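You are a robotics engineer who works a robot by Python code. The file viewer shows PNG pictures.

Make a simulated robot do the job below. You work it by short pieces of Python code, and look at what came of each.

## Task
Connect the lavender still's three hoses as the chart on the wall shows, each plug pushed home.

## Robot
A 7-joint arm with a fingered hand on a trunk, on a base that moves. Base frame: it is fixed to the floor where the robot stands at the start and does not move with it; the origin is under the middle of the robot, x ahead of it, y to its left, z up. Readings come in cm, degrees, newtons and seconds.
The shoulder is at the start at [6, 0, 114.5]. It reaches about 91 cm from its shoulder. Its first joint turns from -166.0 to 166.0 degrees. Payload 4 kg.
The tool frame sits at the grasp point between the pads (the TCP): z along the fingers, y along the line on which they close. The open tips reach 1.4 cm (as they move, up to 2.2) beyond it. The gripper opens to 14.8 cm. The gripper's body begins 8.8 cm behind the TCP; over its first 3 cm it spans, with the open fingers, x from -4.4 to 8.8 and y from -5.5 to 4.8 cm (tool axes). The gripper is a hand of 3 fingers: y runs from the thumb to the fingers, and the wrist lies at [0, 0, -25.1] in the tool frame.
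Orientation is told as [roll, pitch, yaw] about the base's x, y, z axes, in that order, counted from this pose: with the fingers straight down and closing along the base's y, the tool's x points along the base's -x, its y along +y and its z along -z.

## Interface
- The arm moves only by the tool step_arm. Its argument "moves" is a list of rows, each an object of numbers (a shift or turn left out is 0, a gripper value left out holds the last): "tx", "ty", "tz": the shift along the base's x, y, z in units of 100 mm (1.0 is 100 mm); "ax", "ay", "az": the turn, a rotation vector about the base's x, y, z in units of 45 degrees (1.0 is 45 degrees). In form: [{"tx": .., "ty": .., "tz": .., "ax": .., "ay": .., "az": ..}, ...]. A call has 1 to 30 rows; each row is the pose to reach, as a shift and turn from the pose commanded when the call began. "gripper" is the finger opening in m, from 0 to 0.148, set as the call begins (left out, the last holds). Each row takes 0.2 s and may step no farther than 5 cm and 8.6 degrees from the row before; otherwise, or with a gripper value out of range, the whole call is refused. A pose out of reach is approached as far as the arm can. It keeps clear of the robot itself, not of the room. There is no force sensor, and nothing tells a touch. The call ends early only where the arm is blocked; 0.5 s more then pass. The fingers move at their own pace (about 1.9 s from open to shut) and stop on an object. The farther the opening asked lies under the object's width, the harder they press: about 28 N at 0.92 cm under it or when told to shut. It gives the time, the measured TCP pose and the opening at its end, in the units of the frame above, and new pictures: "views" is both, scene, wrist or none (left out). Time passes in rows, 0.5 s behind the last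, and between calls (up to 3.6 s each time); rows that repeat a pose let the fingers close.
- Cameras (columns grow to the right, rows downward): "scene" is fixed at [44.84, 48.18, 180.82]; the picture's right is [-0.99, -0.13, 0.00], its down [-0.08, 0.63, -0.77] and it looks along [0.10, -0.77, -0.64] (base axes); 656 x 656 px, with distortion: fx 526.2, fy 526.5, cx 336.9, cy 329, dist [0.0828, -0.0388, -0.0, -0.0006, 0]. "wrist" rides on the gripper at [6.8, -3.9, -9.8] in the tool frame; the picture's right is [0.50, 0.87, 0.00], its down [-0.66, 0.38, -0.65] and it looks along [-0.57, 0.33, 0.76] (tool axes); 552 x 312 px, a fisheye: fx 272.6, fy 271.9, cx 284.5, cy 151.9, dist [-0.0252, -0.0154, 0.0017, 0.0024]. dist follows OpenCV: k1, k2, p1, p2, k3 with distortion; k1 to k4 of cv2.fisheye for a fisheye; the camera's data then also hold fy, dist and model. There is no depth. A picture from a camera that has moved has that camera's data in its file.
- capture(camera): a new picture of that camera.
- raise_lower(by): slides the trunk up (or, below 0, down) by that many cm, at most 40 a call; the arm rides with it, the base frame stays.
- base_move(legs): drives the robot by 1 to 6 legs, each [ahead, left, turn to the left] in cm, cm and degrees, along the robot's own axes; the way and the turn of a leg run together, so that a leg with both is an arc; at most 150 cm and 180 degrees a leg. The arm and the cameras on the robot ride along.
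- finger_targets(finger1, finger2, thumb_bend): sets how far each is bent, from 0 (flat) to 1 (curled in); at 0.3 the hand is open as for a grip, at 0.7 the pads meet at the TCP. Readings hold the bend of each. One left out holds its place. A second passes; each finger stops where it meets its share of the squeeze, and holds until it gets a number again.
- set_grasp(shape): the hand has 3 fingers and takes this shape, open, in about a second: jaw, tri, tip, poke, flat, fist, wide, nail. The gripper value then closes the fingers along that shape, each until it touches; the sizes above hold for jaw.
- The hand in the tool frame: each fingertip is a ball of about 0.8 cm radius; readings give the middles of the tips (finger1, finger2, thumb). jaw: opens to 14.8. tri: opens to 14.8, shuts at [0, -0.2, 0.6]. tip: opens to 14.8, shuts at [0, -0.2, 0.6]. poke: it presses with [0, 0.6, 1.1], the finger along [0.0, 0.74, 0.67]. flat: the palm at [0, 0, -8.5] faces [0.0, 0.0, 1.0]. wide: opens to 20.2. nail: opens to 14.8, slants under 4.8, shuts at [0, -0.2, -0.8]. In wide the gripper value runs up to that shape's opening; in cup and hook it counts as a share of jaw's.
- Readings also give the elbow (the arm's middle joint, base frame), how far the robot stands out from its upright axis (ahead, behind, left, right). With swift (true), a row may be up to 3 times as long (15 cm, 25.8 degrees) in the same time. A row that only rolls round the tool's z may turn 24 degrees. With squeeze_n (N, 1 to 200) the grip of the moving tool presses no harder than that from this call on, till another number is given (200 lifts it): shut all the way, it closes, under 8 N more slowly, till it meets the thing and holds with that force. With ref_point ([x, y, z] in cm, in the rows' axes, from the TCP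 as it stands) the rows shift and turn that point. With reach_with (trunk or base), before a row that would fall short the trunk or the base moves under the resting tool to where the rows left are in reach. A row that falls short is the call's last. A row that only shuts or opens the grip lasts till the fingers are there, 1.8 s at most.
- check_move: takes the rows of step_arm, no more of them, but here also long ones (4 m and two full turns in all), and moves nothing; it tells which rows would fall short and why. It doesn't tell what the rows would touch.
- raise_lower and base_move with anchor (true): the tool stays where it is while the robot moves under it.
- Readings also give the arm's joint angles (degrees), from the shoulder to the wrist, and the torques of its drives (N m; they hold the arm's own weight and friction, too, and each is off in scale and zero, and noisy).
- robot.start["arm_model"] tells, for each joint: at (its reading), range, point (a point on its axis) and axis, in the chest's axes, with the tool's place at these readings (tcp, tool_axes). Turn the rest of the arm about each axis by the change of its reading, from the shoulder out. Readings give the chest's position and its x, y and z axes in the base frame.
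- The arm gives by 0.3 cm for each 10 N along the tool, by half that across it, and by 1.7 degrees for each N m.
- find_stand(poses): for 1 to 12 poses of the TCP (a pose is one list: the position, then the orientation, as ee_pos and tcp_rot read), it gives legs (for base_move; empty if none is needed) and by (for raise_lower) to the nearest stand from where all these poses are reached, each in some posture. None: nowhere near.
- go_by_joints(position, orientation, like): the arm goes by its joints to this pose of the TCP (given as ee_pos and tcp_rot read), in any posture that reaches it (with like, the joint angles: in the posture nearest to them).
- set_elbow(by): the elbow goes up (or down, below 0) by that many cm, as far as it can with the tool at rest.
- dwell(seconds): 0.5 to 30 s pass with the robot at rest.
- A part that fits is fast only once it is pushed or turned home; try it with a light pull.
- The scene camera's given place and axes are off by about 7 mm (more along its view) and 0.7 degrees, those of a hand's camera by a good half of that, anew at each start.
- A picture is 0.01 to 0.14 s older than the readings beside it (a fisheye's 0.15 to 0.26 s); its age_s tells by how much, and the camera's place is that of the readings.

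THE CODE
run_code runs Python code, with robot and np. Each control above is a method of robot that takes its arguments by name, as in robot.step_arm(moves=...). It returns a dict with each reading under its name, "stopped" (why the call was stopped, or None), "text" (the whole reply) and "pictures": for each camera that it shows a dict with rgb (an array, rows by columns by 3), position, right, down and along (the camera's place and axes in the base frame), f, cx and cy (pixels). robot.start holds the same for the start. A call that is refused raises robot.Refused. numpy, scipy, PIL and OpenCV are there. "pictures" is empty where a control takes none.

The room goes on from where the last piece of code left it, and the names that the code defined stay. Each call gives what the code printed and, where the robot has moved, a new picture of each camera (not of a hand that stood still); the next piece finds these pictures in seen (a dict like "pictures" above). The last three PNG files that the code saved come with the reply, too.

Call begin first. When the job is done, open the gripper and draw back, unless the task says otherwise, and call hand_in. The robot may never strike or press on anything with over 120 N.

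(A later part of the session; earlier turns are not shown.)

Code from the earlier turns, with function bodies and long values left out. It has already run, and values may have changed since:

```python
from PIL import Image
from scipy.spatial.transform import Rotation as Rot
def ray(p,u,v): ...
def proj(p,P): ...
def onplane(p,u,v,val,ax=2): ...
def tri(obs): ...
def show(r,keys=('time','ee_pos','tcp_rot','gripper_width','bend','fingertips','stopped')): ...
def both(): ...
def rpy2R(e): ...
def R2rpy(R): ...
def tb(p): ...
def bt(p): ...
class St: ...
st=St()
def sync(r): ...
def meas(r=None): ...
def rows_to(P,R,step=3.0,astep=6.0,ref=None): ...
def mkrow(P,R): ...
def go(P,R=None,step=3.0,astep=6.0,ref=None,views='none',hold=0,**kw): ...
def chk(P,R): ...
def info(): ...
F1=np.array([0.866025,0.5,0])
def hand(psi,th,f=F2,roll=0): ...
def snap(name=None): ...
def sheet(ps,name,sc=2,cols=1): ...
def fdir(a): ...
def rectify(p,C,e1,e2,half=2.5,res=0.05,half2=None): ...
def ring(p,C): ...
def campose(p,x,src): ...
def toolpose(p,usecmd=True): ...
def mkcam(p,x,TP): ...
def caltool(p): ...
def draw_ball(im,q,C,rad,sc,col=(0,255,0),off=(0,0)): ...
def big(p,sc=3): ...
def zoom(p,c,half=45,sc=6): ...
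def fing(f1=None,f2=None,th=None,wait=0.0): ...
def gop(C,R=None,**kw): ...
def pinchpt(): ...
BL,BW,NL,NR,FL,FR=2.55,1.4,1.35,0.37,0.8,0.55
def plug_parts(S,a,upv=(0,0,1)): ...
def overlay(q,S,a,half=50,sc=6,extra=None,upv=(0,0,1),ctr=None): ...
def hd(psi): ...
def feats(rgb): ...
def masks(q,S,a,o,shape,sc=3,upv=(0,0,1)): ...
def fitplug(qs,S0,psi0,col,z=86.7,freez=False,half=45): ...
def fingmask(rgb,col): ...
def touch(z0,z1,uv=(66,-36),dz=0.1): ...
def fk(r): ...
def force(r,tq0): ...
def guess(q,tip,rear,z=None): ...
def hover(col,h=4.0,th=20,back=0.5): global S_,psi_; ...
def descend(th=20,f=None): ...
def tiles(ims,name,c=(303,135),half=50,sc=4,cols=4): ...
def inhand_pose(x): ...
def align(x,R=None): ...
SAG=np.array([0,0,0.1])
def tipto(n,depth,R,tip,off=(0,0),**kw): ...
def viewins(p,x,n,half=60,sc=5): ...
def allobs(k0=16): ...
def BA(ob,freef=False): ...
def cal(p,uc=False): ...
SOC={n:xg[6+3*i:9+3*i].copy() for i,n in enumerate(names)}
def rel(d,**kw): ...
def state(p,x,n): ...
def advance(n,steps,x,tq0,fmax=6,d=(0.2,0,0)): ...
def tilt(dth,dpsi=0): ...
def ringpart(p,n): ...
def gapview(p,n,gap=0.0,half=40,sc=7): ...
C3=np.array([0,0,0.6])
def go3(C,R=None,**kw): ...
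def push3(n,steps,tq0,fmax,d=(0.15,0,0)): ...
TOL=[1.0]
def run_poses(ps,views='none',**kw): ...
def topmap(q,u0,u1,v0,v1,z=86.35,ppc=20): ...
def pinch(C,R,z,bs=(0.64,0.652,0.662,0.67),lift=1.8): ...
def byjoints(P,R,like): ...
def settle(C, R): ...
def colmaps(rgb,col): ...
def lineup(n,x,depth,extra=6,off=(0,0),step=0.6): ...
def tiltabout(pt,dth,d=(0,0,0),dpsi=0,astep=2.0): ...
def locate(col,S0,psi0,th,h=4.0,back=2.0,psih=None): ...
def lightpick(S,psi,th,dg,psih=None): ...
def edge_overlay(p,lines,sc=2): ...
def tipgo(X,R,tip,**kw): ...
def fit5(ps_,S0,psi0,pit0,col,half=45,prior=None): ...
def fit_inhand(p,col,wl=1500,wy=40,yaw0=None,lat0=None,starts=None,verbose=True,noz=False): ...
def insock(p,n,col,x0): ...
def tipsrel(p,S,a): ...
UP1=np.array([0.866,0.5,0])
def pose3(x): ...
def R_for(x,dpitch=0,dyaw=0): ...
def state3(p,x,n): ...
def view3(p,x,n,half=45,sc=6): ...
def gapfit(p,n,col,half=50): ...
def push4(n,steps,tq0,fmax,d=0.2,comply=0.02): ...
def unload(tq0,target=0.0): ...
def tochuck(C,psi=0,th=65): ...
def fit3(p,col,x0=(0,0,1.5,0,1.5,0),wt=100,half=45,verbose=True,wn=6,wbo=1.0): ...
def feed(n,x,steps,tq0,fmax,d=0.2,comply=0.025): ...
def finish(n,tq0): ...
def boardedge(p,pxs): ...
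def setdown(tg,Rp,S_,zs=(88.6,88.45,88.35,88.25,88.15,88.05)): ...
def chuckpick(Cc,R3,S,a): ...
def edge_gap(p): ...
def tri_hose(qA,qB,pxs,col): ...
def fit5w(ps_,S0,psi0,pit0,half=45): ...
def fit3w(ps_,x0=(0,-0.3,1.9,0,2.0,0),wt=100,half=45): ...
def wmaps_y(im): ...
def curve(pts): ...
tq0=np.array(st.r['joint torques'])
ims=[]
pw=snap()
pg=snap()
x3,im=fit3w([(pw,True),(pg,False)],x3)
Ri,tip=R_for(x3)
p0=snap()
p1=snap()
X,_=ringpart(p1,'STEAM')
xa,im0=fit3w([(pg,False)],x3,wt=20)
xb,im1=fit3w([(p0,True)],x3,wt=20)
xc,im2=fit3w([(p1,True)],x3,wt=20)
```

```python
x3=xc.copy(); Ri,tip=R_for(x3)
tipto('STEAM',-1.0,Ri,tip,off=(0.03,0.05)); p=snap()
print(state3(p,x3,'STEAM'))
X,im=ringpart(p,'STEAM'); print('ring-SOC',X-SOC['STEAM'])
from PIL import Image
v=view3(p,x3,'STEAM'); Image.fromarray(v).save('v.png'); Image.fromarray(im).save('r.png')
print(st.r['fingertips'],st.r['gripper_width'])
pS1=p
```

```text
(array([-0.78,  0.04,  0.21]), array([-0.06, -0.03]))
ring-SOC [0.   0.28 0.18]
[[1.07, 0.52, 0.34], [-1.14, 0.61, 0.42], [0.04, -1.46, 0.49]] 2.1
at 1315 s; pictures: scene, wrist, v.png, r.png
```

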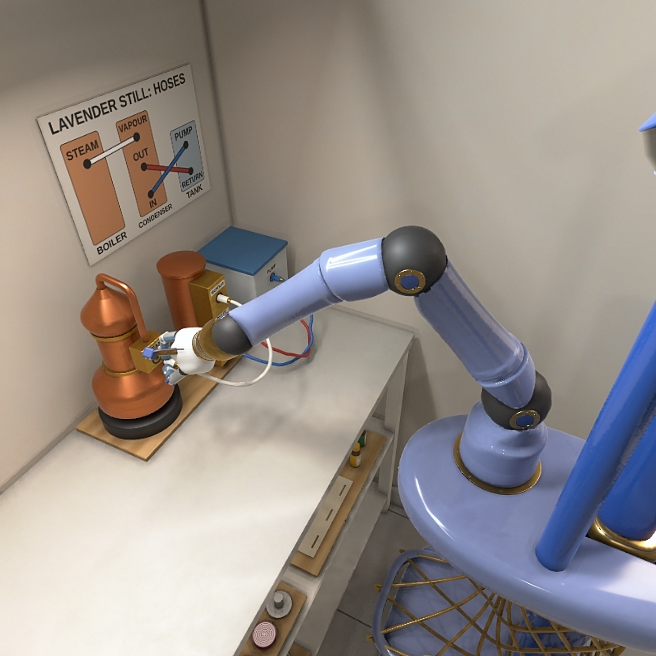

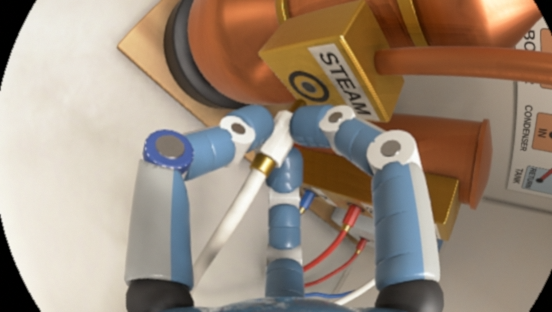

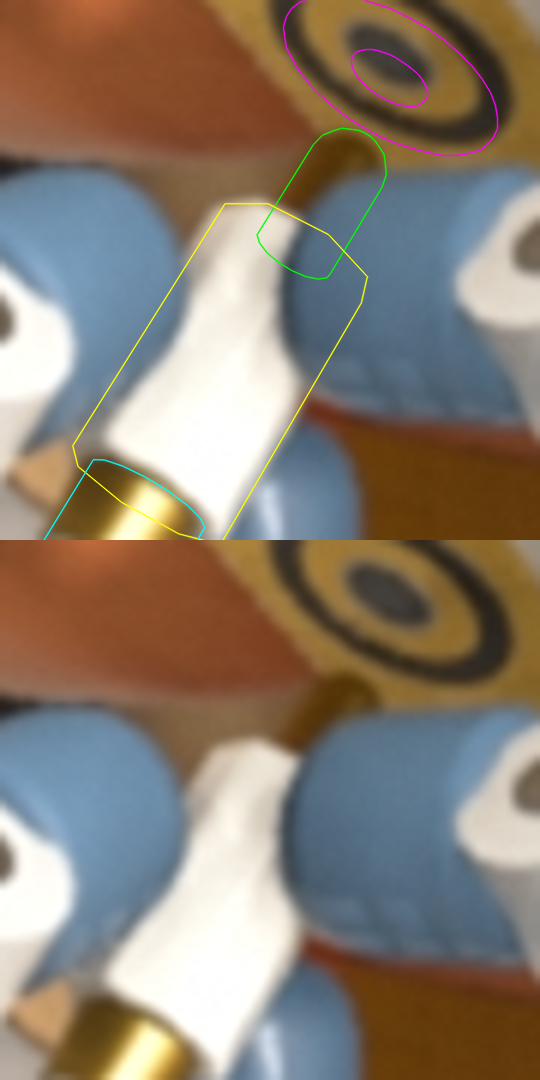

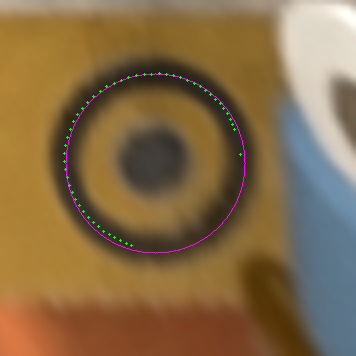

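```python
xd,im=fit3(pS1,'white',x0=xc)
Image.fromarray(im).save('f.png')
print(state3(pS1,xd,'STEAM'))
```

```text
fit3 [  0.19  -0.4    1.69  36.37  53.98 -45.57] tip [ 2.4  -0.05  1.79] r [0.99 1.15 1.13] along [-0.44 -2.33 -1.48] cost 469 467
(array([-0.82,  0.82,  1.17]), array([12.79, 17.78]))
at 1315 s; pictures: f.png
```

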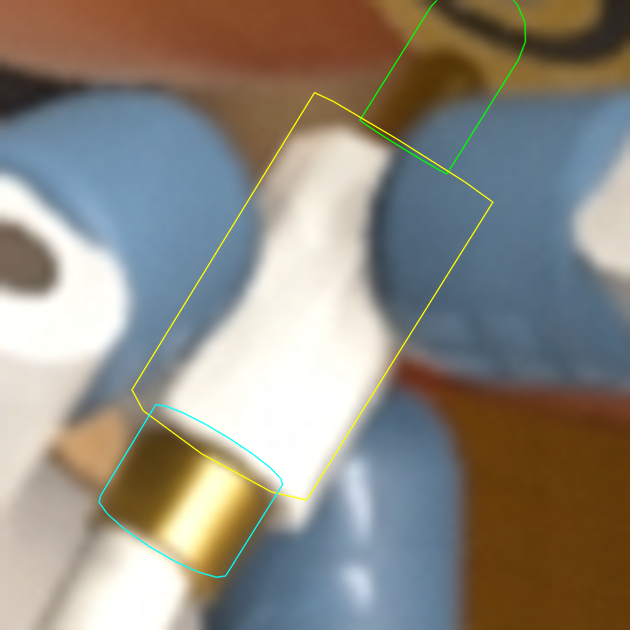

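```python
S,a,upv=pose3(xc)
im=overlay(caltool(pS1),S,a,50,8,upv=upv,ctr=np.array([282,132]))
Image.fromarray(im).save('f.png')
```

```text
at 1315 s; pictures: f.png
```

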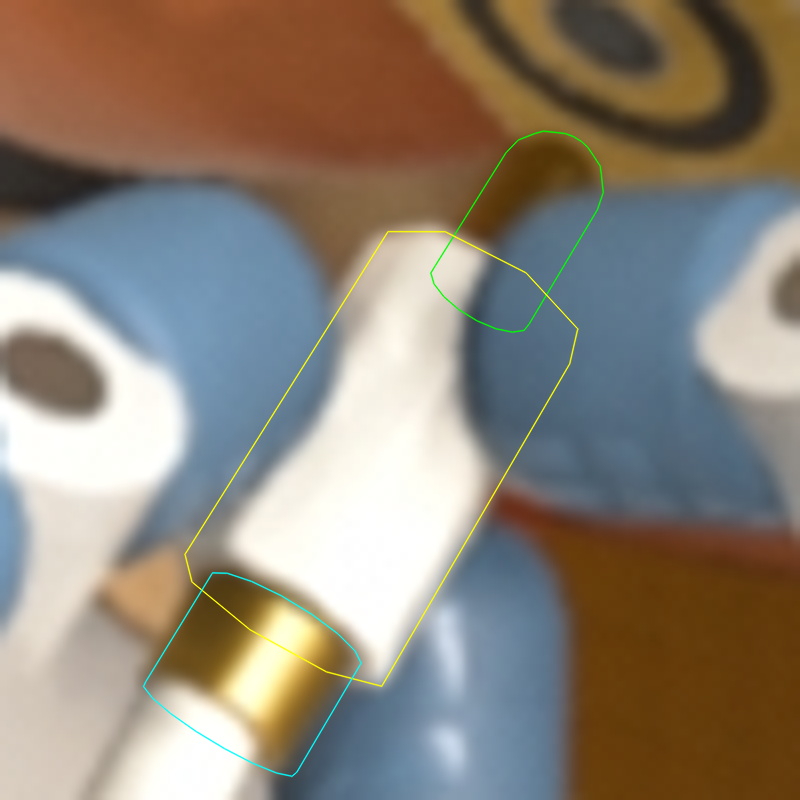

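```python
tipto('STEAM',-0.7,Ri,tip,off=(0.12,0.05)); p=snap(); tq0=np.array(st.r['joint torques']); TOL[0]=2.0
print(state3(p,x3,'STEAM'))
out=feed('STEAM',x3,5,tq0,6)
tiles([p]+out,'t.png',c=(290,118),half=45,sc=5,cols=3)
```

```text
(array([-0.57,  0.18,  0.34]), array([0.01, 0.11]))
0 tip [-0.4   0.04  0.24] F [-0.4 -0.1 -0.1] err [-0.02 -0.03  0.07] [-0.01 -0.11  0.42] 2.1
1 tip [-0.08  0.03  0.19] F [ 0.6 -0.2 -1. ] err [ 0.14 -0.08 -0.02] [-0.01 -0.11  0.42] 2.1
2 tip [0.   0.01 0.14] F [ 1.3 -0.  -1.2] err [ 0.01 -0.06 -0.03] [-0.01 -0.11  0.42] 2.08
3 tip [0.25 0.02 0.22] F [ 0.2 -0.1 -0.7] err [ 0.11 -0.15  0.03] [-0.01 -0.11  0.42] 2.07
4 tip [0.29 0.12 0.31] F [-0.5  1.8 -0.1] err [-0.16  0.05  0.16] [-0.01 -0.11  0.42] 2.06
at 1319 s; pictures: scene, wrist, t.png
```

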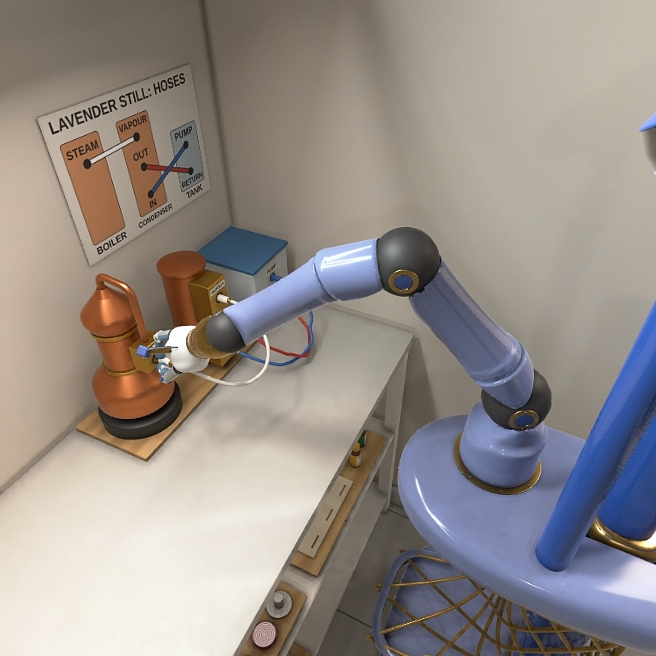

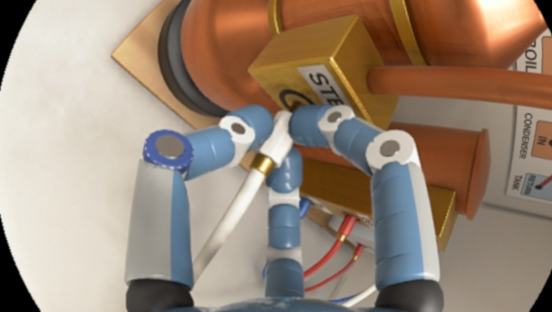

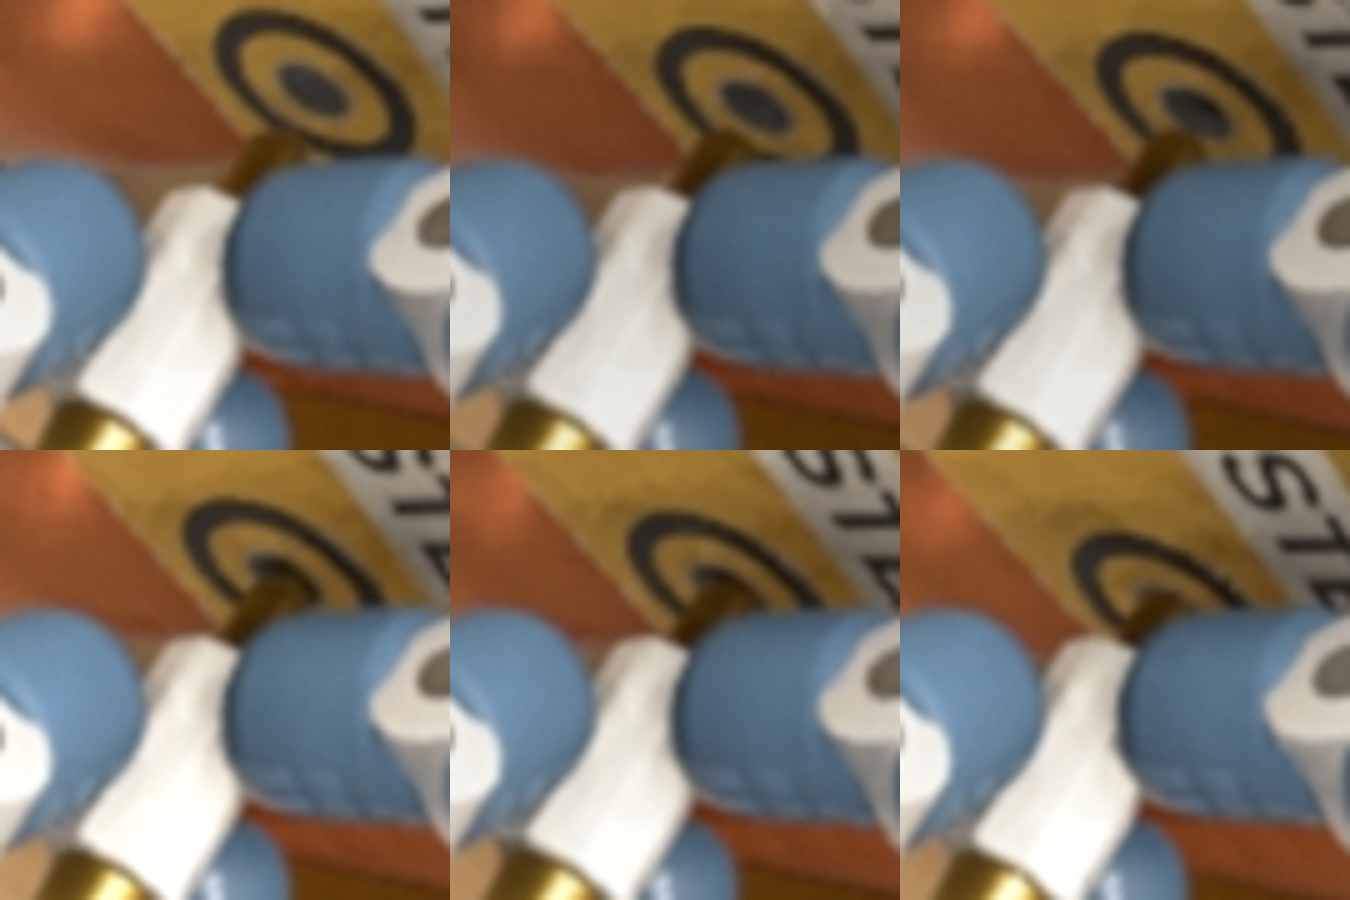

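```python
out=feed('STEAM',x3,4,tq0,7)
tiles(out,'t.png',c=(290,118),half=45,sc=5,cols=2)
```

```text
0 tip [0.47 0.2  0.37] F [-0.4  1.7 -0.4] err [-0.14  0.05  0.18] [-0.01 -0.11  0.42] 2.1
1 tip [0.57 0.21 0.37] F [-3.9  1.9 -1. ] err [-0.19 -0.03  0.19] [-0.05 -0.14  0.4 ] 2.1
2 tip [0.68 0.21 0.31] F [-7.2  1.8 -0.2] err [-0.34  0.04  0.1 ] [-0.05 -0.14  0.4 ] 2.11
at 1321 s; pictures: scene, wrist, t.png
```

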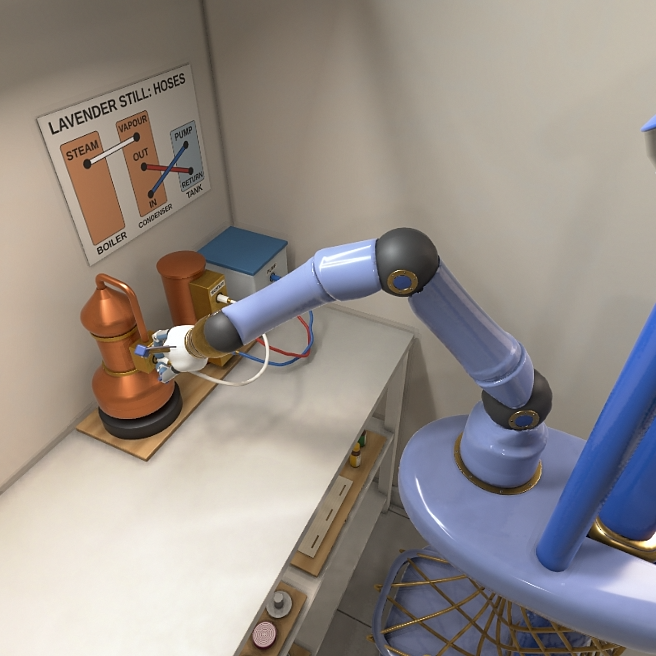

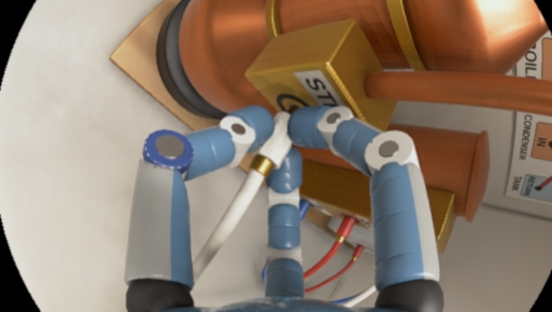

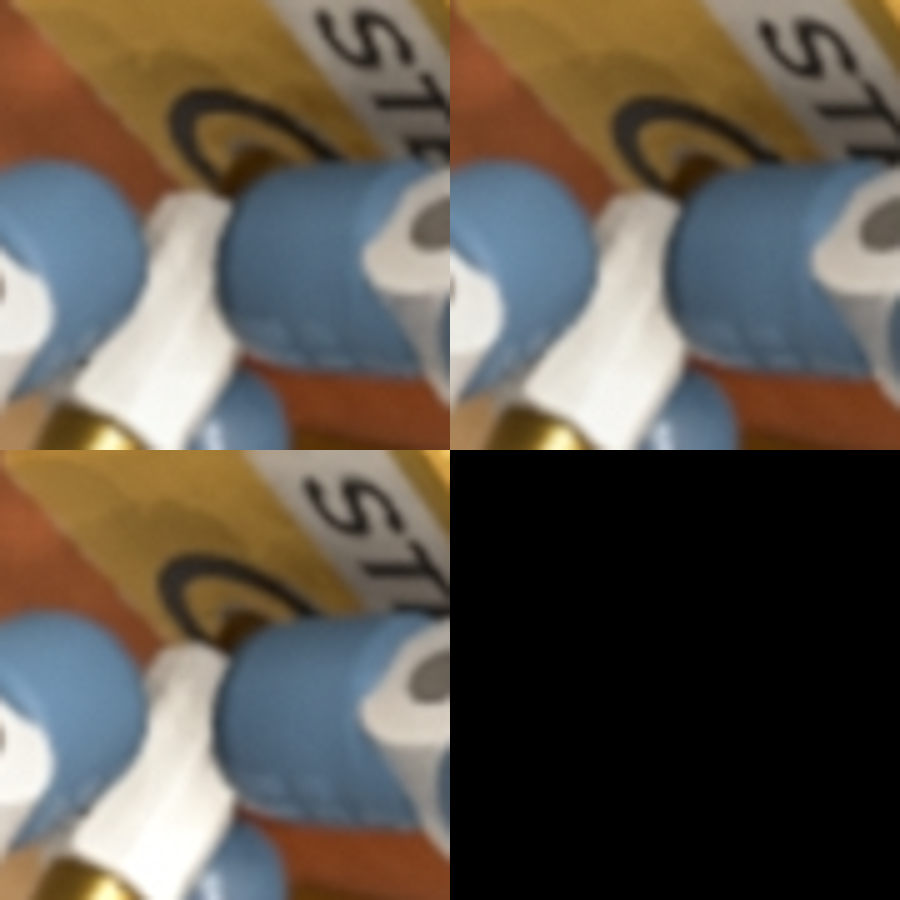

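```python
print(NL,BL,C3,SAG)
p=out[-1]
Image.fromarray(view3(p,x3,'STEAM',half=45,sc=7)).save('v.png')
P,R=toolpose(p,False)
print([tb(P+R@np.array(t))-SOC['STEAM'] for t in st.r['fingertips']])
```

```text
1.35 2.55 [0.  0.  0.6] [0.  0.  0.1]
[array([-1.28,  0.09,  1.46]), array([-2.46, -0.95,  0.06]), array([-2.1,  1.4,  0. ])]
at 1321 s; pictures: v.png
```

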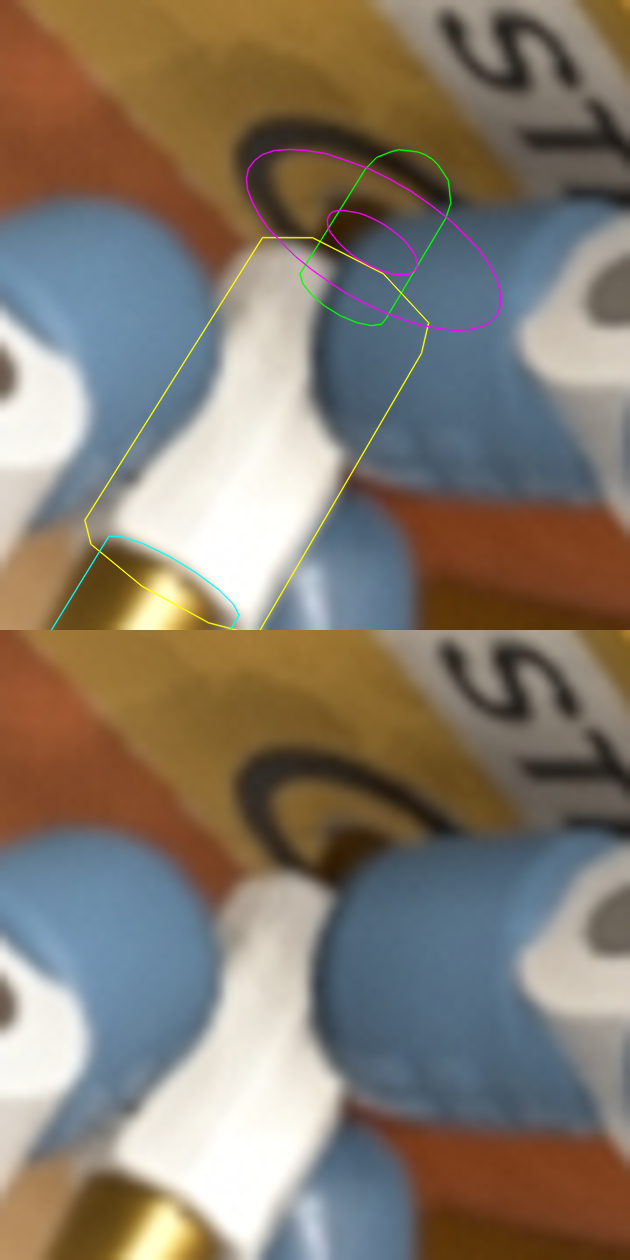

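```python
out=feed('STEAM',x3,3,tq0,12)
tiles(out,'t.png',c=(285,125),half=50,sc=5,cols=3)
```

```text
0 tip [1.   0.25 0.32] F [-7.9  1.5 -0.2] err [-0.19  0.06  0.18] [-0.01 -0.12  0.41] 2.11
1 tip [1.03 0.26 0.32] F [-11.    0.8  -0.4] err [-0.36  0.04  0.18] [-0.01 -0.12  0.41] 2.1
2 tip [0.97 0.23 0.22] F [-14.9   0.2  -1.1] err [-0.57 -0.01 -0.02] [-0.17 -0.13  0.37] 2.1
at 1323 s; pictures: scene, wrist, t.png
```

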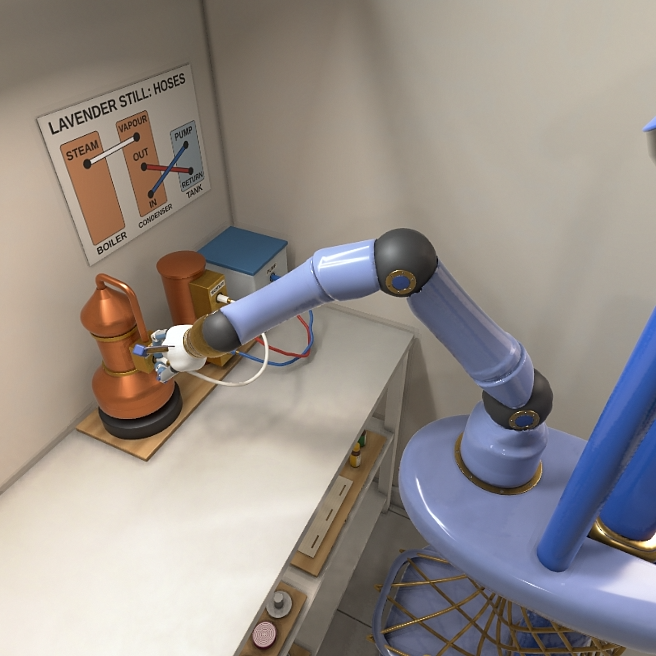

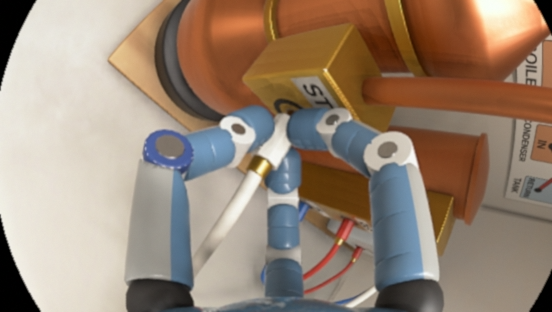

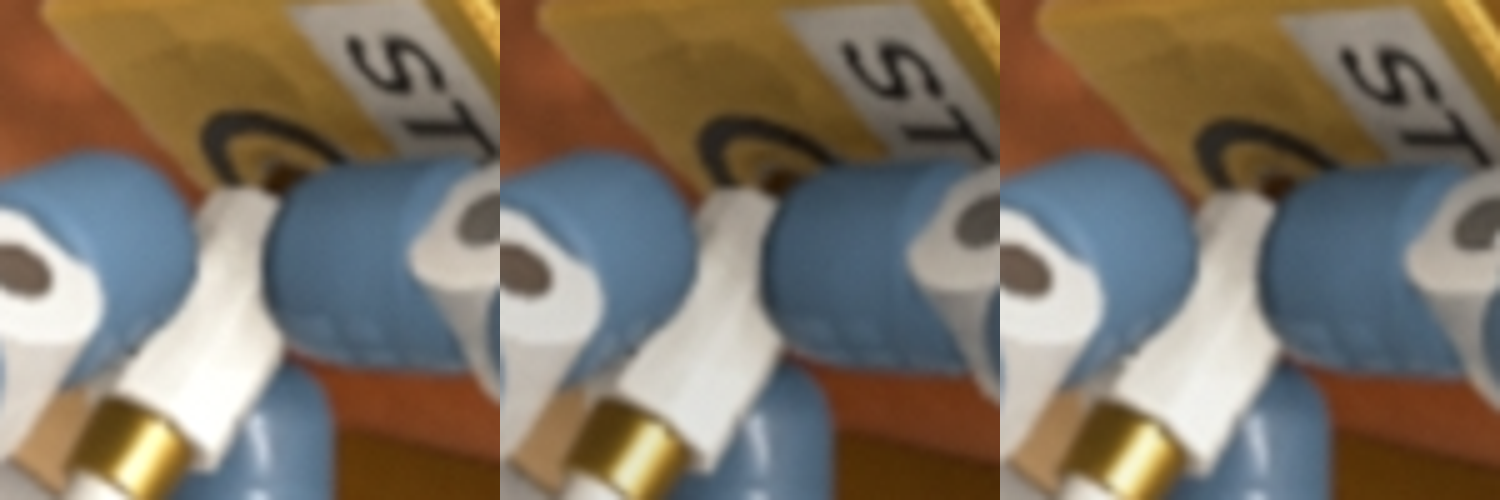

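```python
unload(tq0); pa=snap(); print(state3(pa,x3,'STEAM'))
unload(tq0,3.0); pb=snap(); print(state3(pb,x3,'STEAM'))
unload(tq0,-9.0); pc=snap(); print(state3(pc,x3,'STEAM'))
unload(tq0,-1.0); pd=snap(); print(state3(pd,x3,'STEAM'))
tiles([pa,pb,pc,pd],'t.png',c=(285,125),half=45,sc=5,cols=2)
```

```text
unloaded [-0.7  0.6 -2.1]
(array([0.95, 0.16, 0.29]), array([0.07, 0.  ]))
unloaded [ 3.3  0.7 -0.1]
(array([0.88, 0.19, 0.29]), array([0.12, 0.19]))
unloaded [-7.   0.3 -1.4]
(array([1.  , 0.19, 0.28]), array([ 0.11, -0.04]))
unloaded [-2.9  0.6 -1.2]
(array([0.97, 0.18, 0.28]), array([0.1 , 0.01]))
at 1328 s; pictures: scene, wrist, t.png
```

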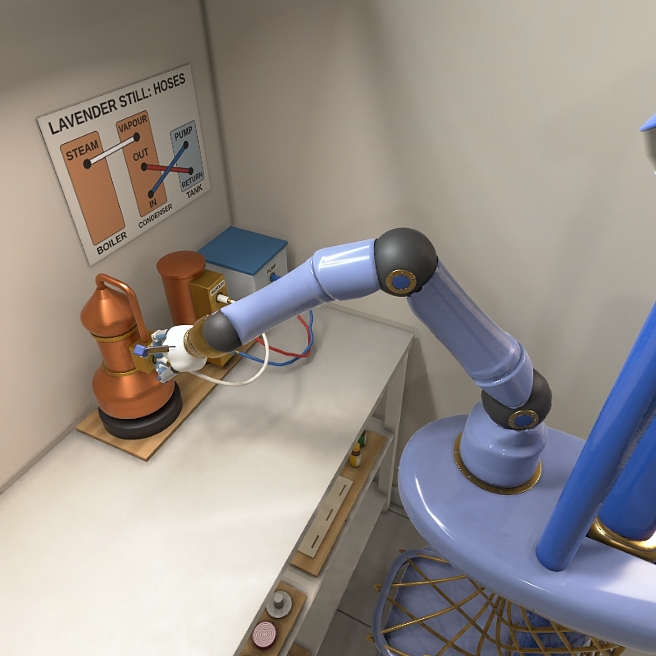

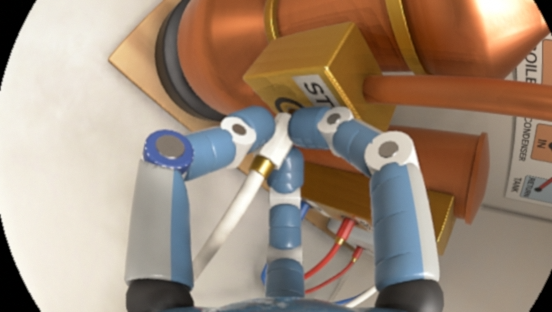

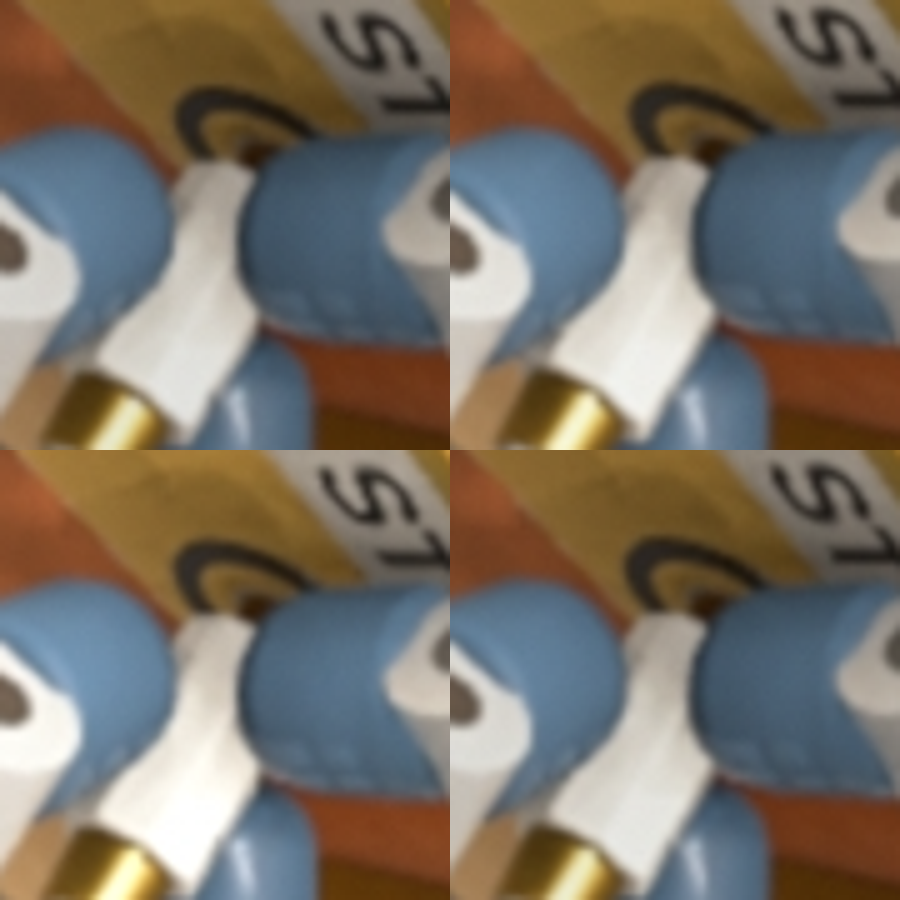

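```python
go(st.P,hold=5,gripper=0.027); pe=snap(); print(st.r['gripper_width'],st.r['fingertips'],force(st.r,tq0))
P,R=toolpose(pe,False)
print([tb(P+R@np.array(t))-SOC['STEAM'] for t in st.r['fingertips']])
tiles([pd,pe],'t.png',c=(280,135),half=60,sc=5,cols=2)
```

```text
2.6 [[1.06, 0.59, 0.34], [-1.4, 0.83, 0.46], [-0.06, -1.77, 0.39]] [-2.81  0.16 -1.33]
[array([-1.01,  0.04,  1.47]), array([-2.4 , -1.21, -0.14]), array([-2.14,  1.7 , -0.2 ])]
at 1330 s; pictures: scene, wrist, t.png
```

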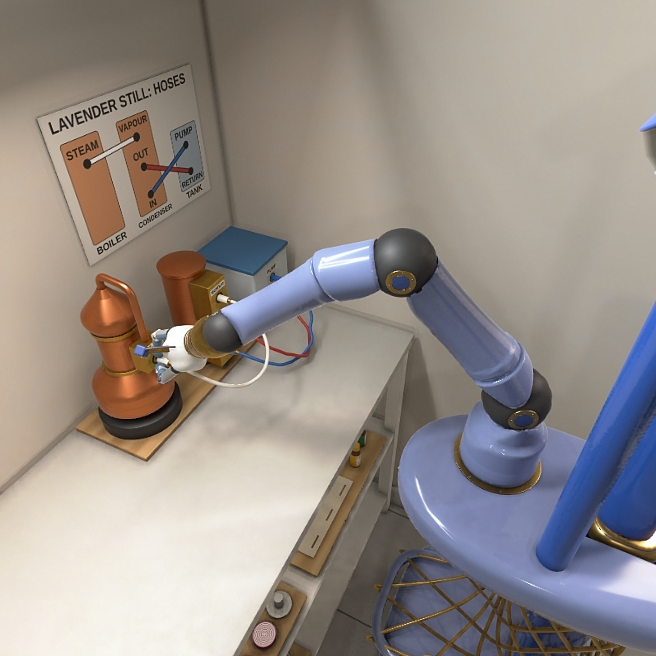

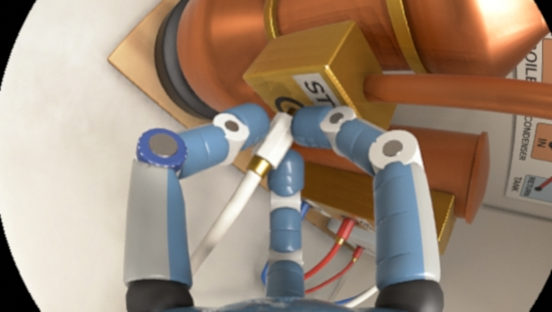

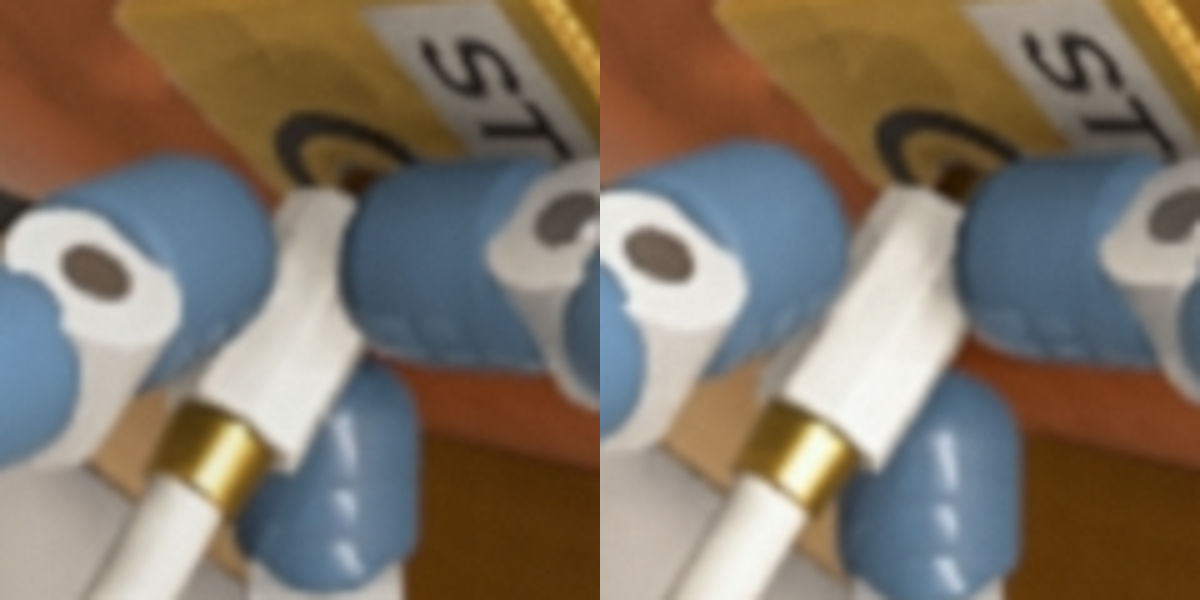

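```python
Ccur=tb(st.P+st.R@C3); print(Ccur-SOC['STEAM'])
Rg=hand(0,77,F1)
Rm=Rot.from_matrix(np.array([st.R,Rg])).mean().as_matrix()
go3(SOC['STEAM']+[-2.1,0.14,0.2],Rm,astep=3.0,hold=1,gripper=0.031); p1=snap(); print(st.r['gripper_width'],st.r['fingertips'])
go3(SOC['STEAM']+[-2.15,0.12,0.15],Rg,astep=3.0,hold=2); p2=snap(); print(st.r['gripper_width'],st.r['fingertips'])
P,R=toolpose(p2,False)
print([tb(P+R@np.array(t))-SOC['STEAM'] for t in st.r['fingertips']], edge_gap(p2)); info()
tiles([p1,p2],'t.png',c=(280,135),half=60,sc=5,cols=2)
```

```text
[-1.52  0.11  0.28]
2.95 [[1.77, 0.99, 0.42], [-1.77, 0.99, 0.5], [-0.04, -2.08, 0.52]]
3.12 [[1.93, 1.14, 0.61], [-1.93, 1.08, 0.56], [-0.03, -2.25, 0.64]]
[array([-1.42,  0.12,  2.49]), array([-2.23, -1.76, -0.78]), array([-2.16,  2.07, -0.83])] (12.35, 24.75, 12.4)
t 1333.2 tcp(uvz) [ 91.38   3.6  107.79] err [ 0.19 -0.03  0.08] aerr [-0.21  0.15 -0.07] 
 q [-21.9, 37.1, -4.8, 112.1, 23.7, -47.0, 50.4] elbow [ 47.71  -1.09 139.38] 
 tips [[1.93, 1.14, 0.61], [-1.93, 1.08, 0.56], [-0.03, -2.25, 0.64]] [0.62, 0.62, 0.61] tq [0.99, -14.46, -0.54, -5.46, -0.12, -1.12, -0.08]
at 1333 s; pictures: scene, wrist, t.png
```

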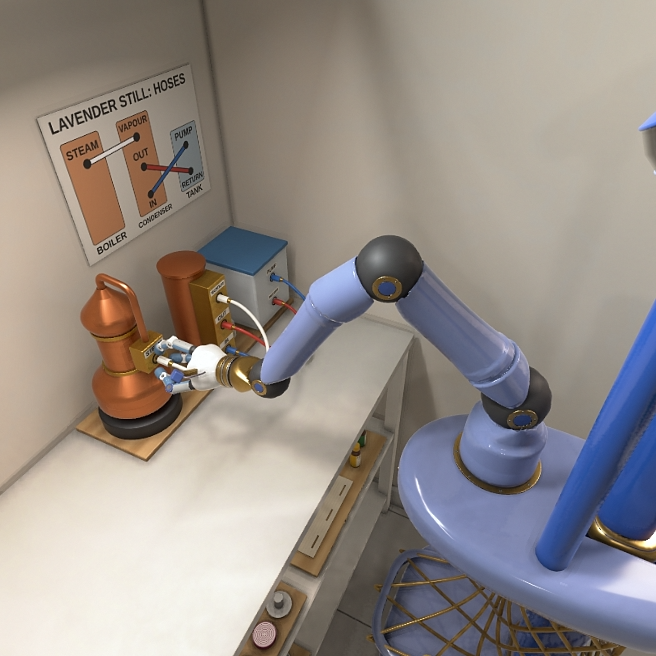

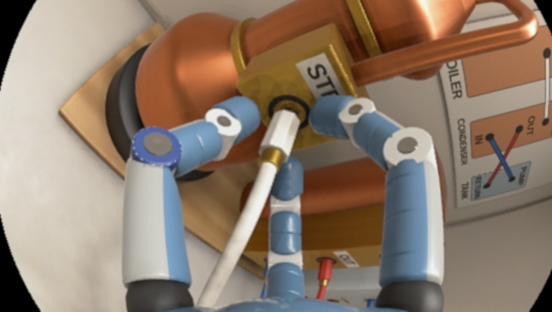

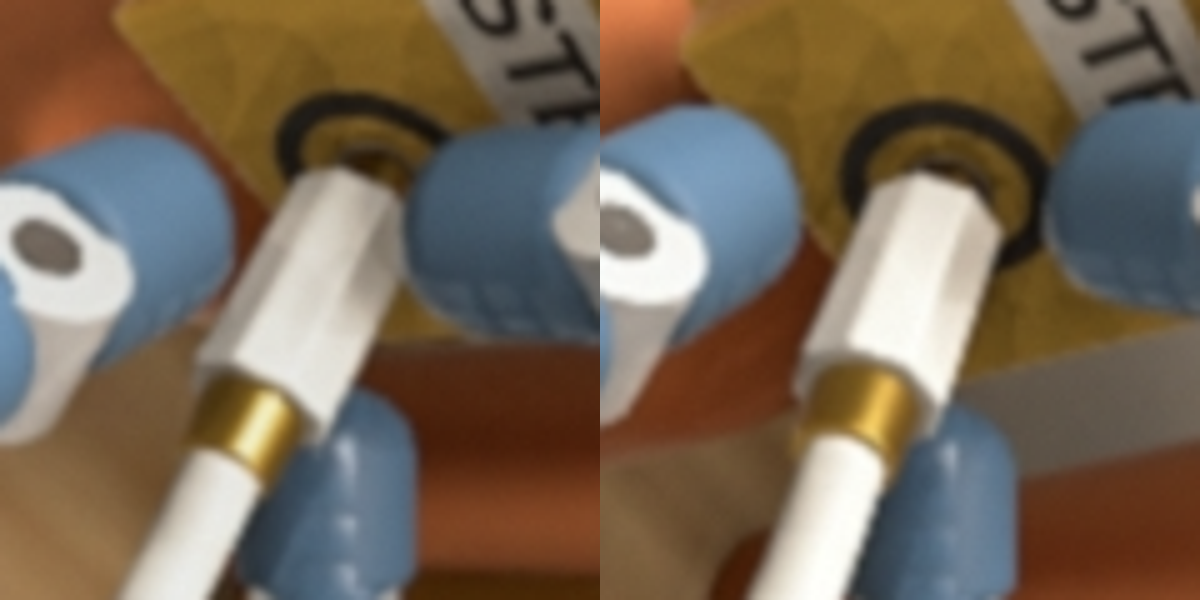

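```python
go3(SOC['STEAM']+[-2.25,0.1,0.1],Rg,hold=2); tq0=np.array(st.r['joint torques'])
go(st.P,hold=4,gripper=0.021); p1=snap(); print(st.r['gripper_width'],st.r['fingertips'],force(st.r,tq0).round(1))
go(st.P,hold=5,gripper=0.0); p2=snap(); print(st.r['gripper_width'],st.r['fingertips'],force(st.r,tq0).round(1),edge_gap(p2))
tiles([p1,p2],'t.png',c=(282,130),half=55,sc=5,cols=2)
```

```text
2.18 [[1.65, 0.88, 0.62], [-1.65, 0.87, 0.56], [0.02, -1.86, 0.58]] [-0.3  0.   0.1]
1.28 [[0.83, 0.53, 0.36], [-1.08, 0.83, 0.56], [0.04, -1.33, 0.49]] [1.7 0.5 2. ] (11.64, 24.32, 12.68)
at 1337 s; pictures: scene, wrist, t.png
```

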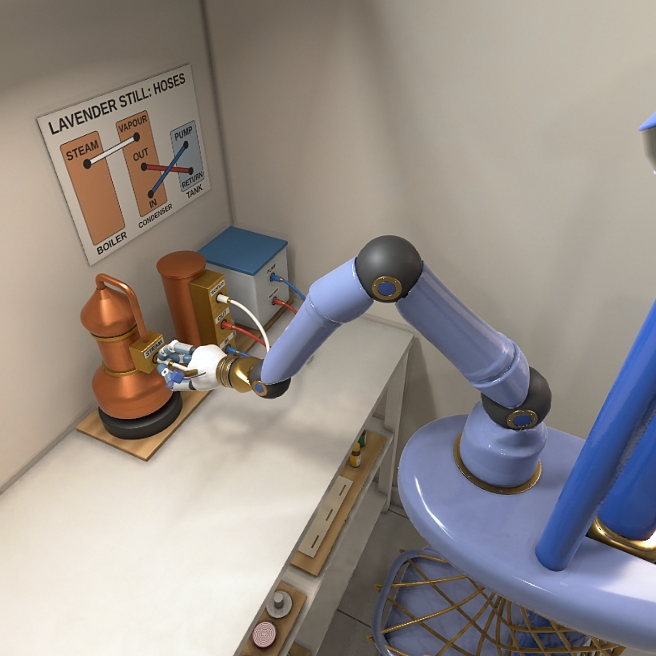

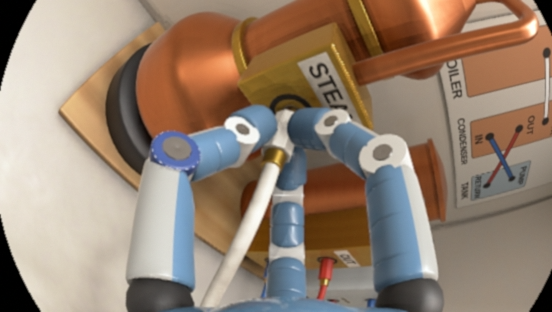

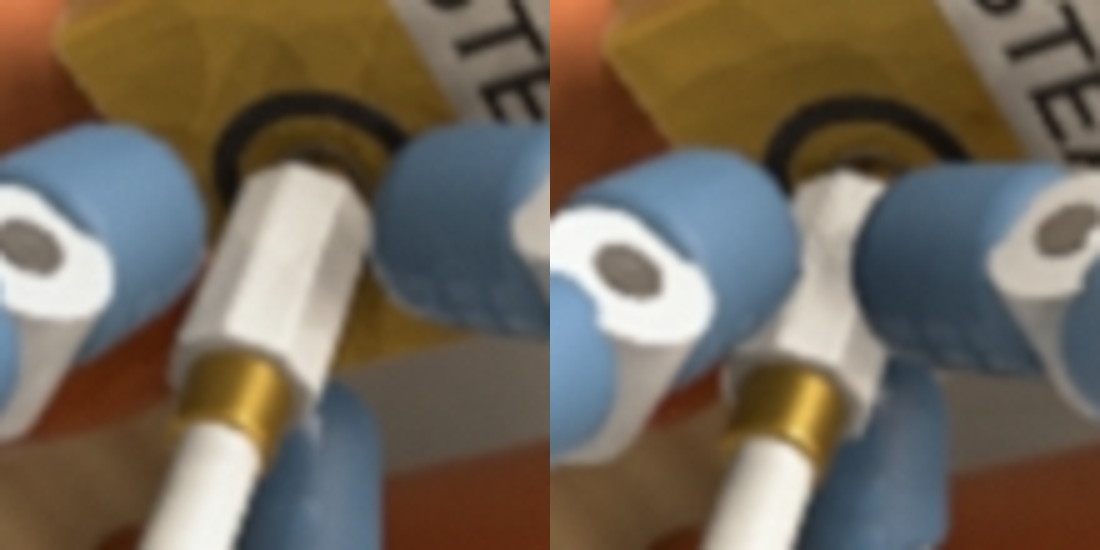

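```python
out=push4('STEAM',9,tq0,27)
tiles(out[-6:],'t.png',c=(285,122),half=40,sc=6,cols=3)
```

```text
0 tips-soc [-2.13  0.04  0.24] F [0.9 0.1 1.5] err [ 0.03 -0.08  0.05] 1.28 [11.86, 24.92, 13.07]
1 tips-soc [-2.09  0.06  0.25] F [-6.2 -0.3  2.2] err [-0.13 -0.06  0.03] 1.29 [12.57, 25.42, 12.85]
2 tips-soc [-1.99 -0.    0.22] F [-9.5 -0.1  1.1] err [-0.26  0.01 -0.05] 1.31 [13.06, 25.8, 12.74]
3 tips-soc [-1.92 -0.04  0.13] F [-9.9 -0.6  1. ] err [-0.25 -0.08 -0.21] 1.32 [14.5, 25.92, 11.42]
4 tips-soc [-1.9   0.07  0.32] F [-12.5  -0.4   0.3] err [-0.61  0.13  0.11] 1.32 [15.12, 26.07, 10.95]
5 tips-soc [-1.88  0.01  0.31] F [-16.   -0.2   0.4] err [-0.69 -0.03  0.05] 1.33 [16.48, 26.22, 9.74]
6 tips-soc [-1.77  0.05  0.23] F [-18.3  -0.5   1.6] err [-0.72  0.04 -0.11] 1.33 [16.97, 26.31, 9.34]
7 tips-soc [-1.41  0.05  0.25] F [-16.    0.    0.1] err [-0.68  0.   -0.03] 1.37 [18.39, 26.24, 7.86]
8 tips-soc [-1.38  0.05  0.25] F [-20.1  -0.4   1.4] err [-0.85  0.01 -0.03] 1.37 [22.16, 26.78, 4.62]
at 1343 s; pictures: scene, wrist, t.png
```

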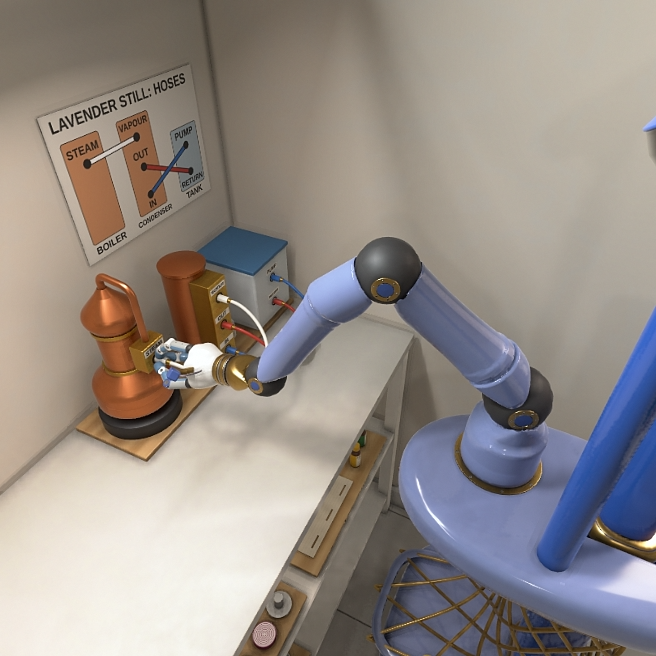

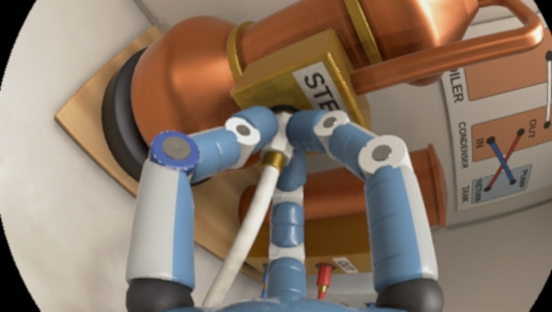

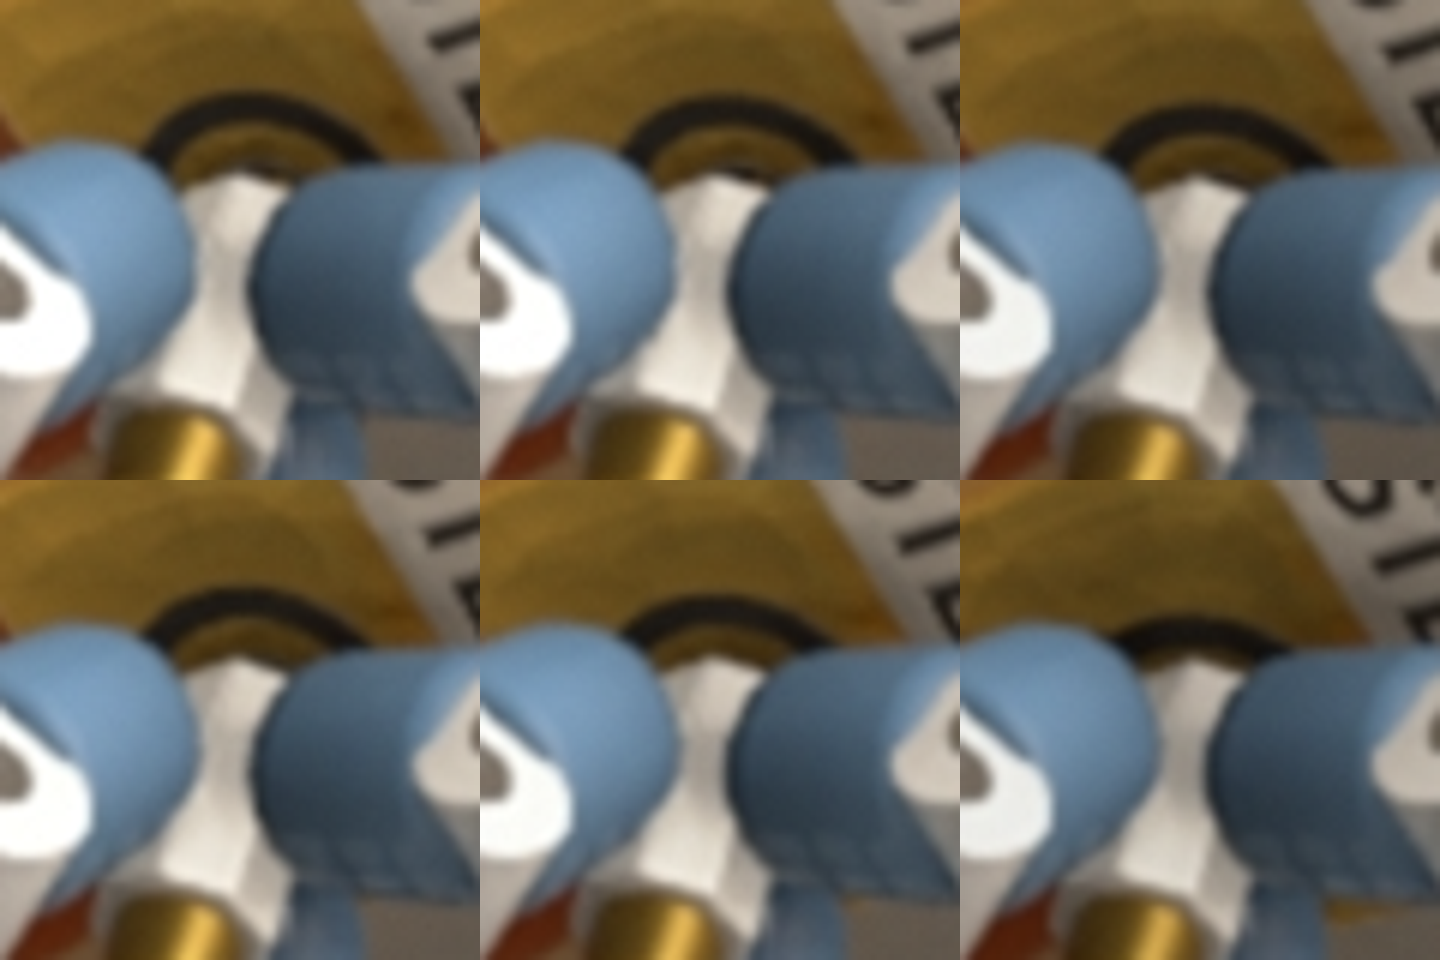

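```python
out=push4('STEAM',3,tq0,26)
finish('STEAM',tq0)
```

```text
0 tips-soc [-1.34  0.1   0.43] F [-20.9  -0.    0.6] err [-1.03  0.13  0.09] 1.36 [22.52, 27.06, 4.55]
1 tips-soc [-1.31  0.14  0.45] F [-25.9  -0.9   1.4] err [-1.12  0.17  0.  ] 1.4 [23.29, 27.73, 4.44]
2 tips-soc [-1.26  0.09  0.48] F [-27.8  -0.4   1.8] err [-1.23  0.19  0.1 ] 1.43 [23.92, 27.4, 3.48]
unloaded [-1.1  3.1  1.3]
(23.77, 27.83, 4.06)
unloaded [6.8 2.7 2.1]
(22.75, 27.55, 4.81)
unloaded [-16.1   1.1   2.1]
unloaded [-2.7  2.   1.3]
(23.59, 27.84, 4.25)
(19.91, 25.17, 5.26)
at 1355 s; pictures: scene, wrist, t.png
```

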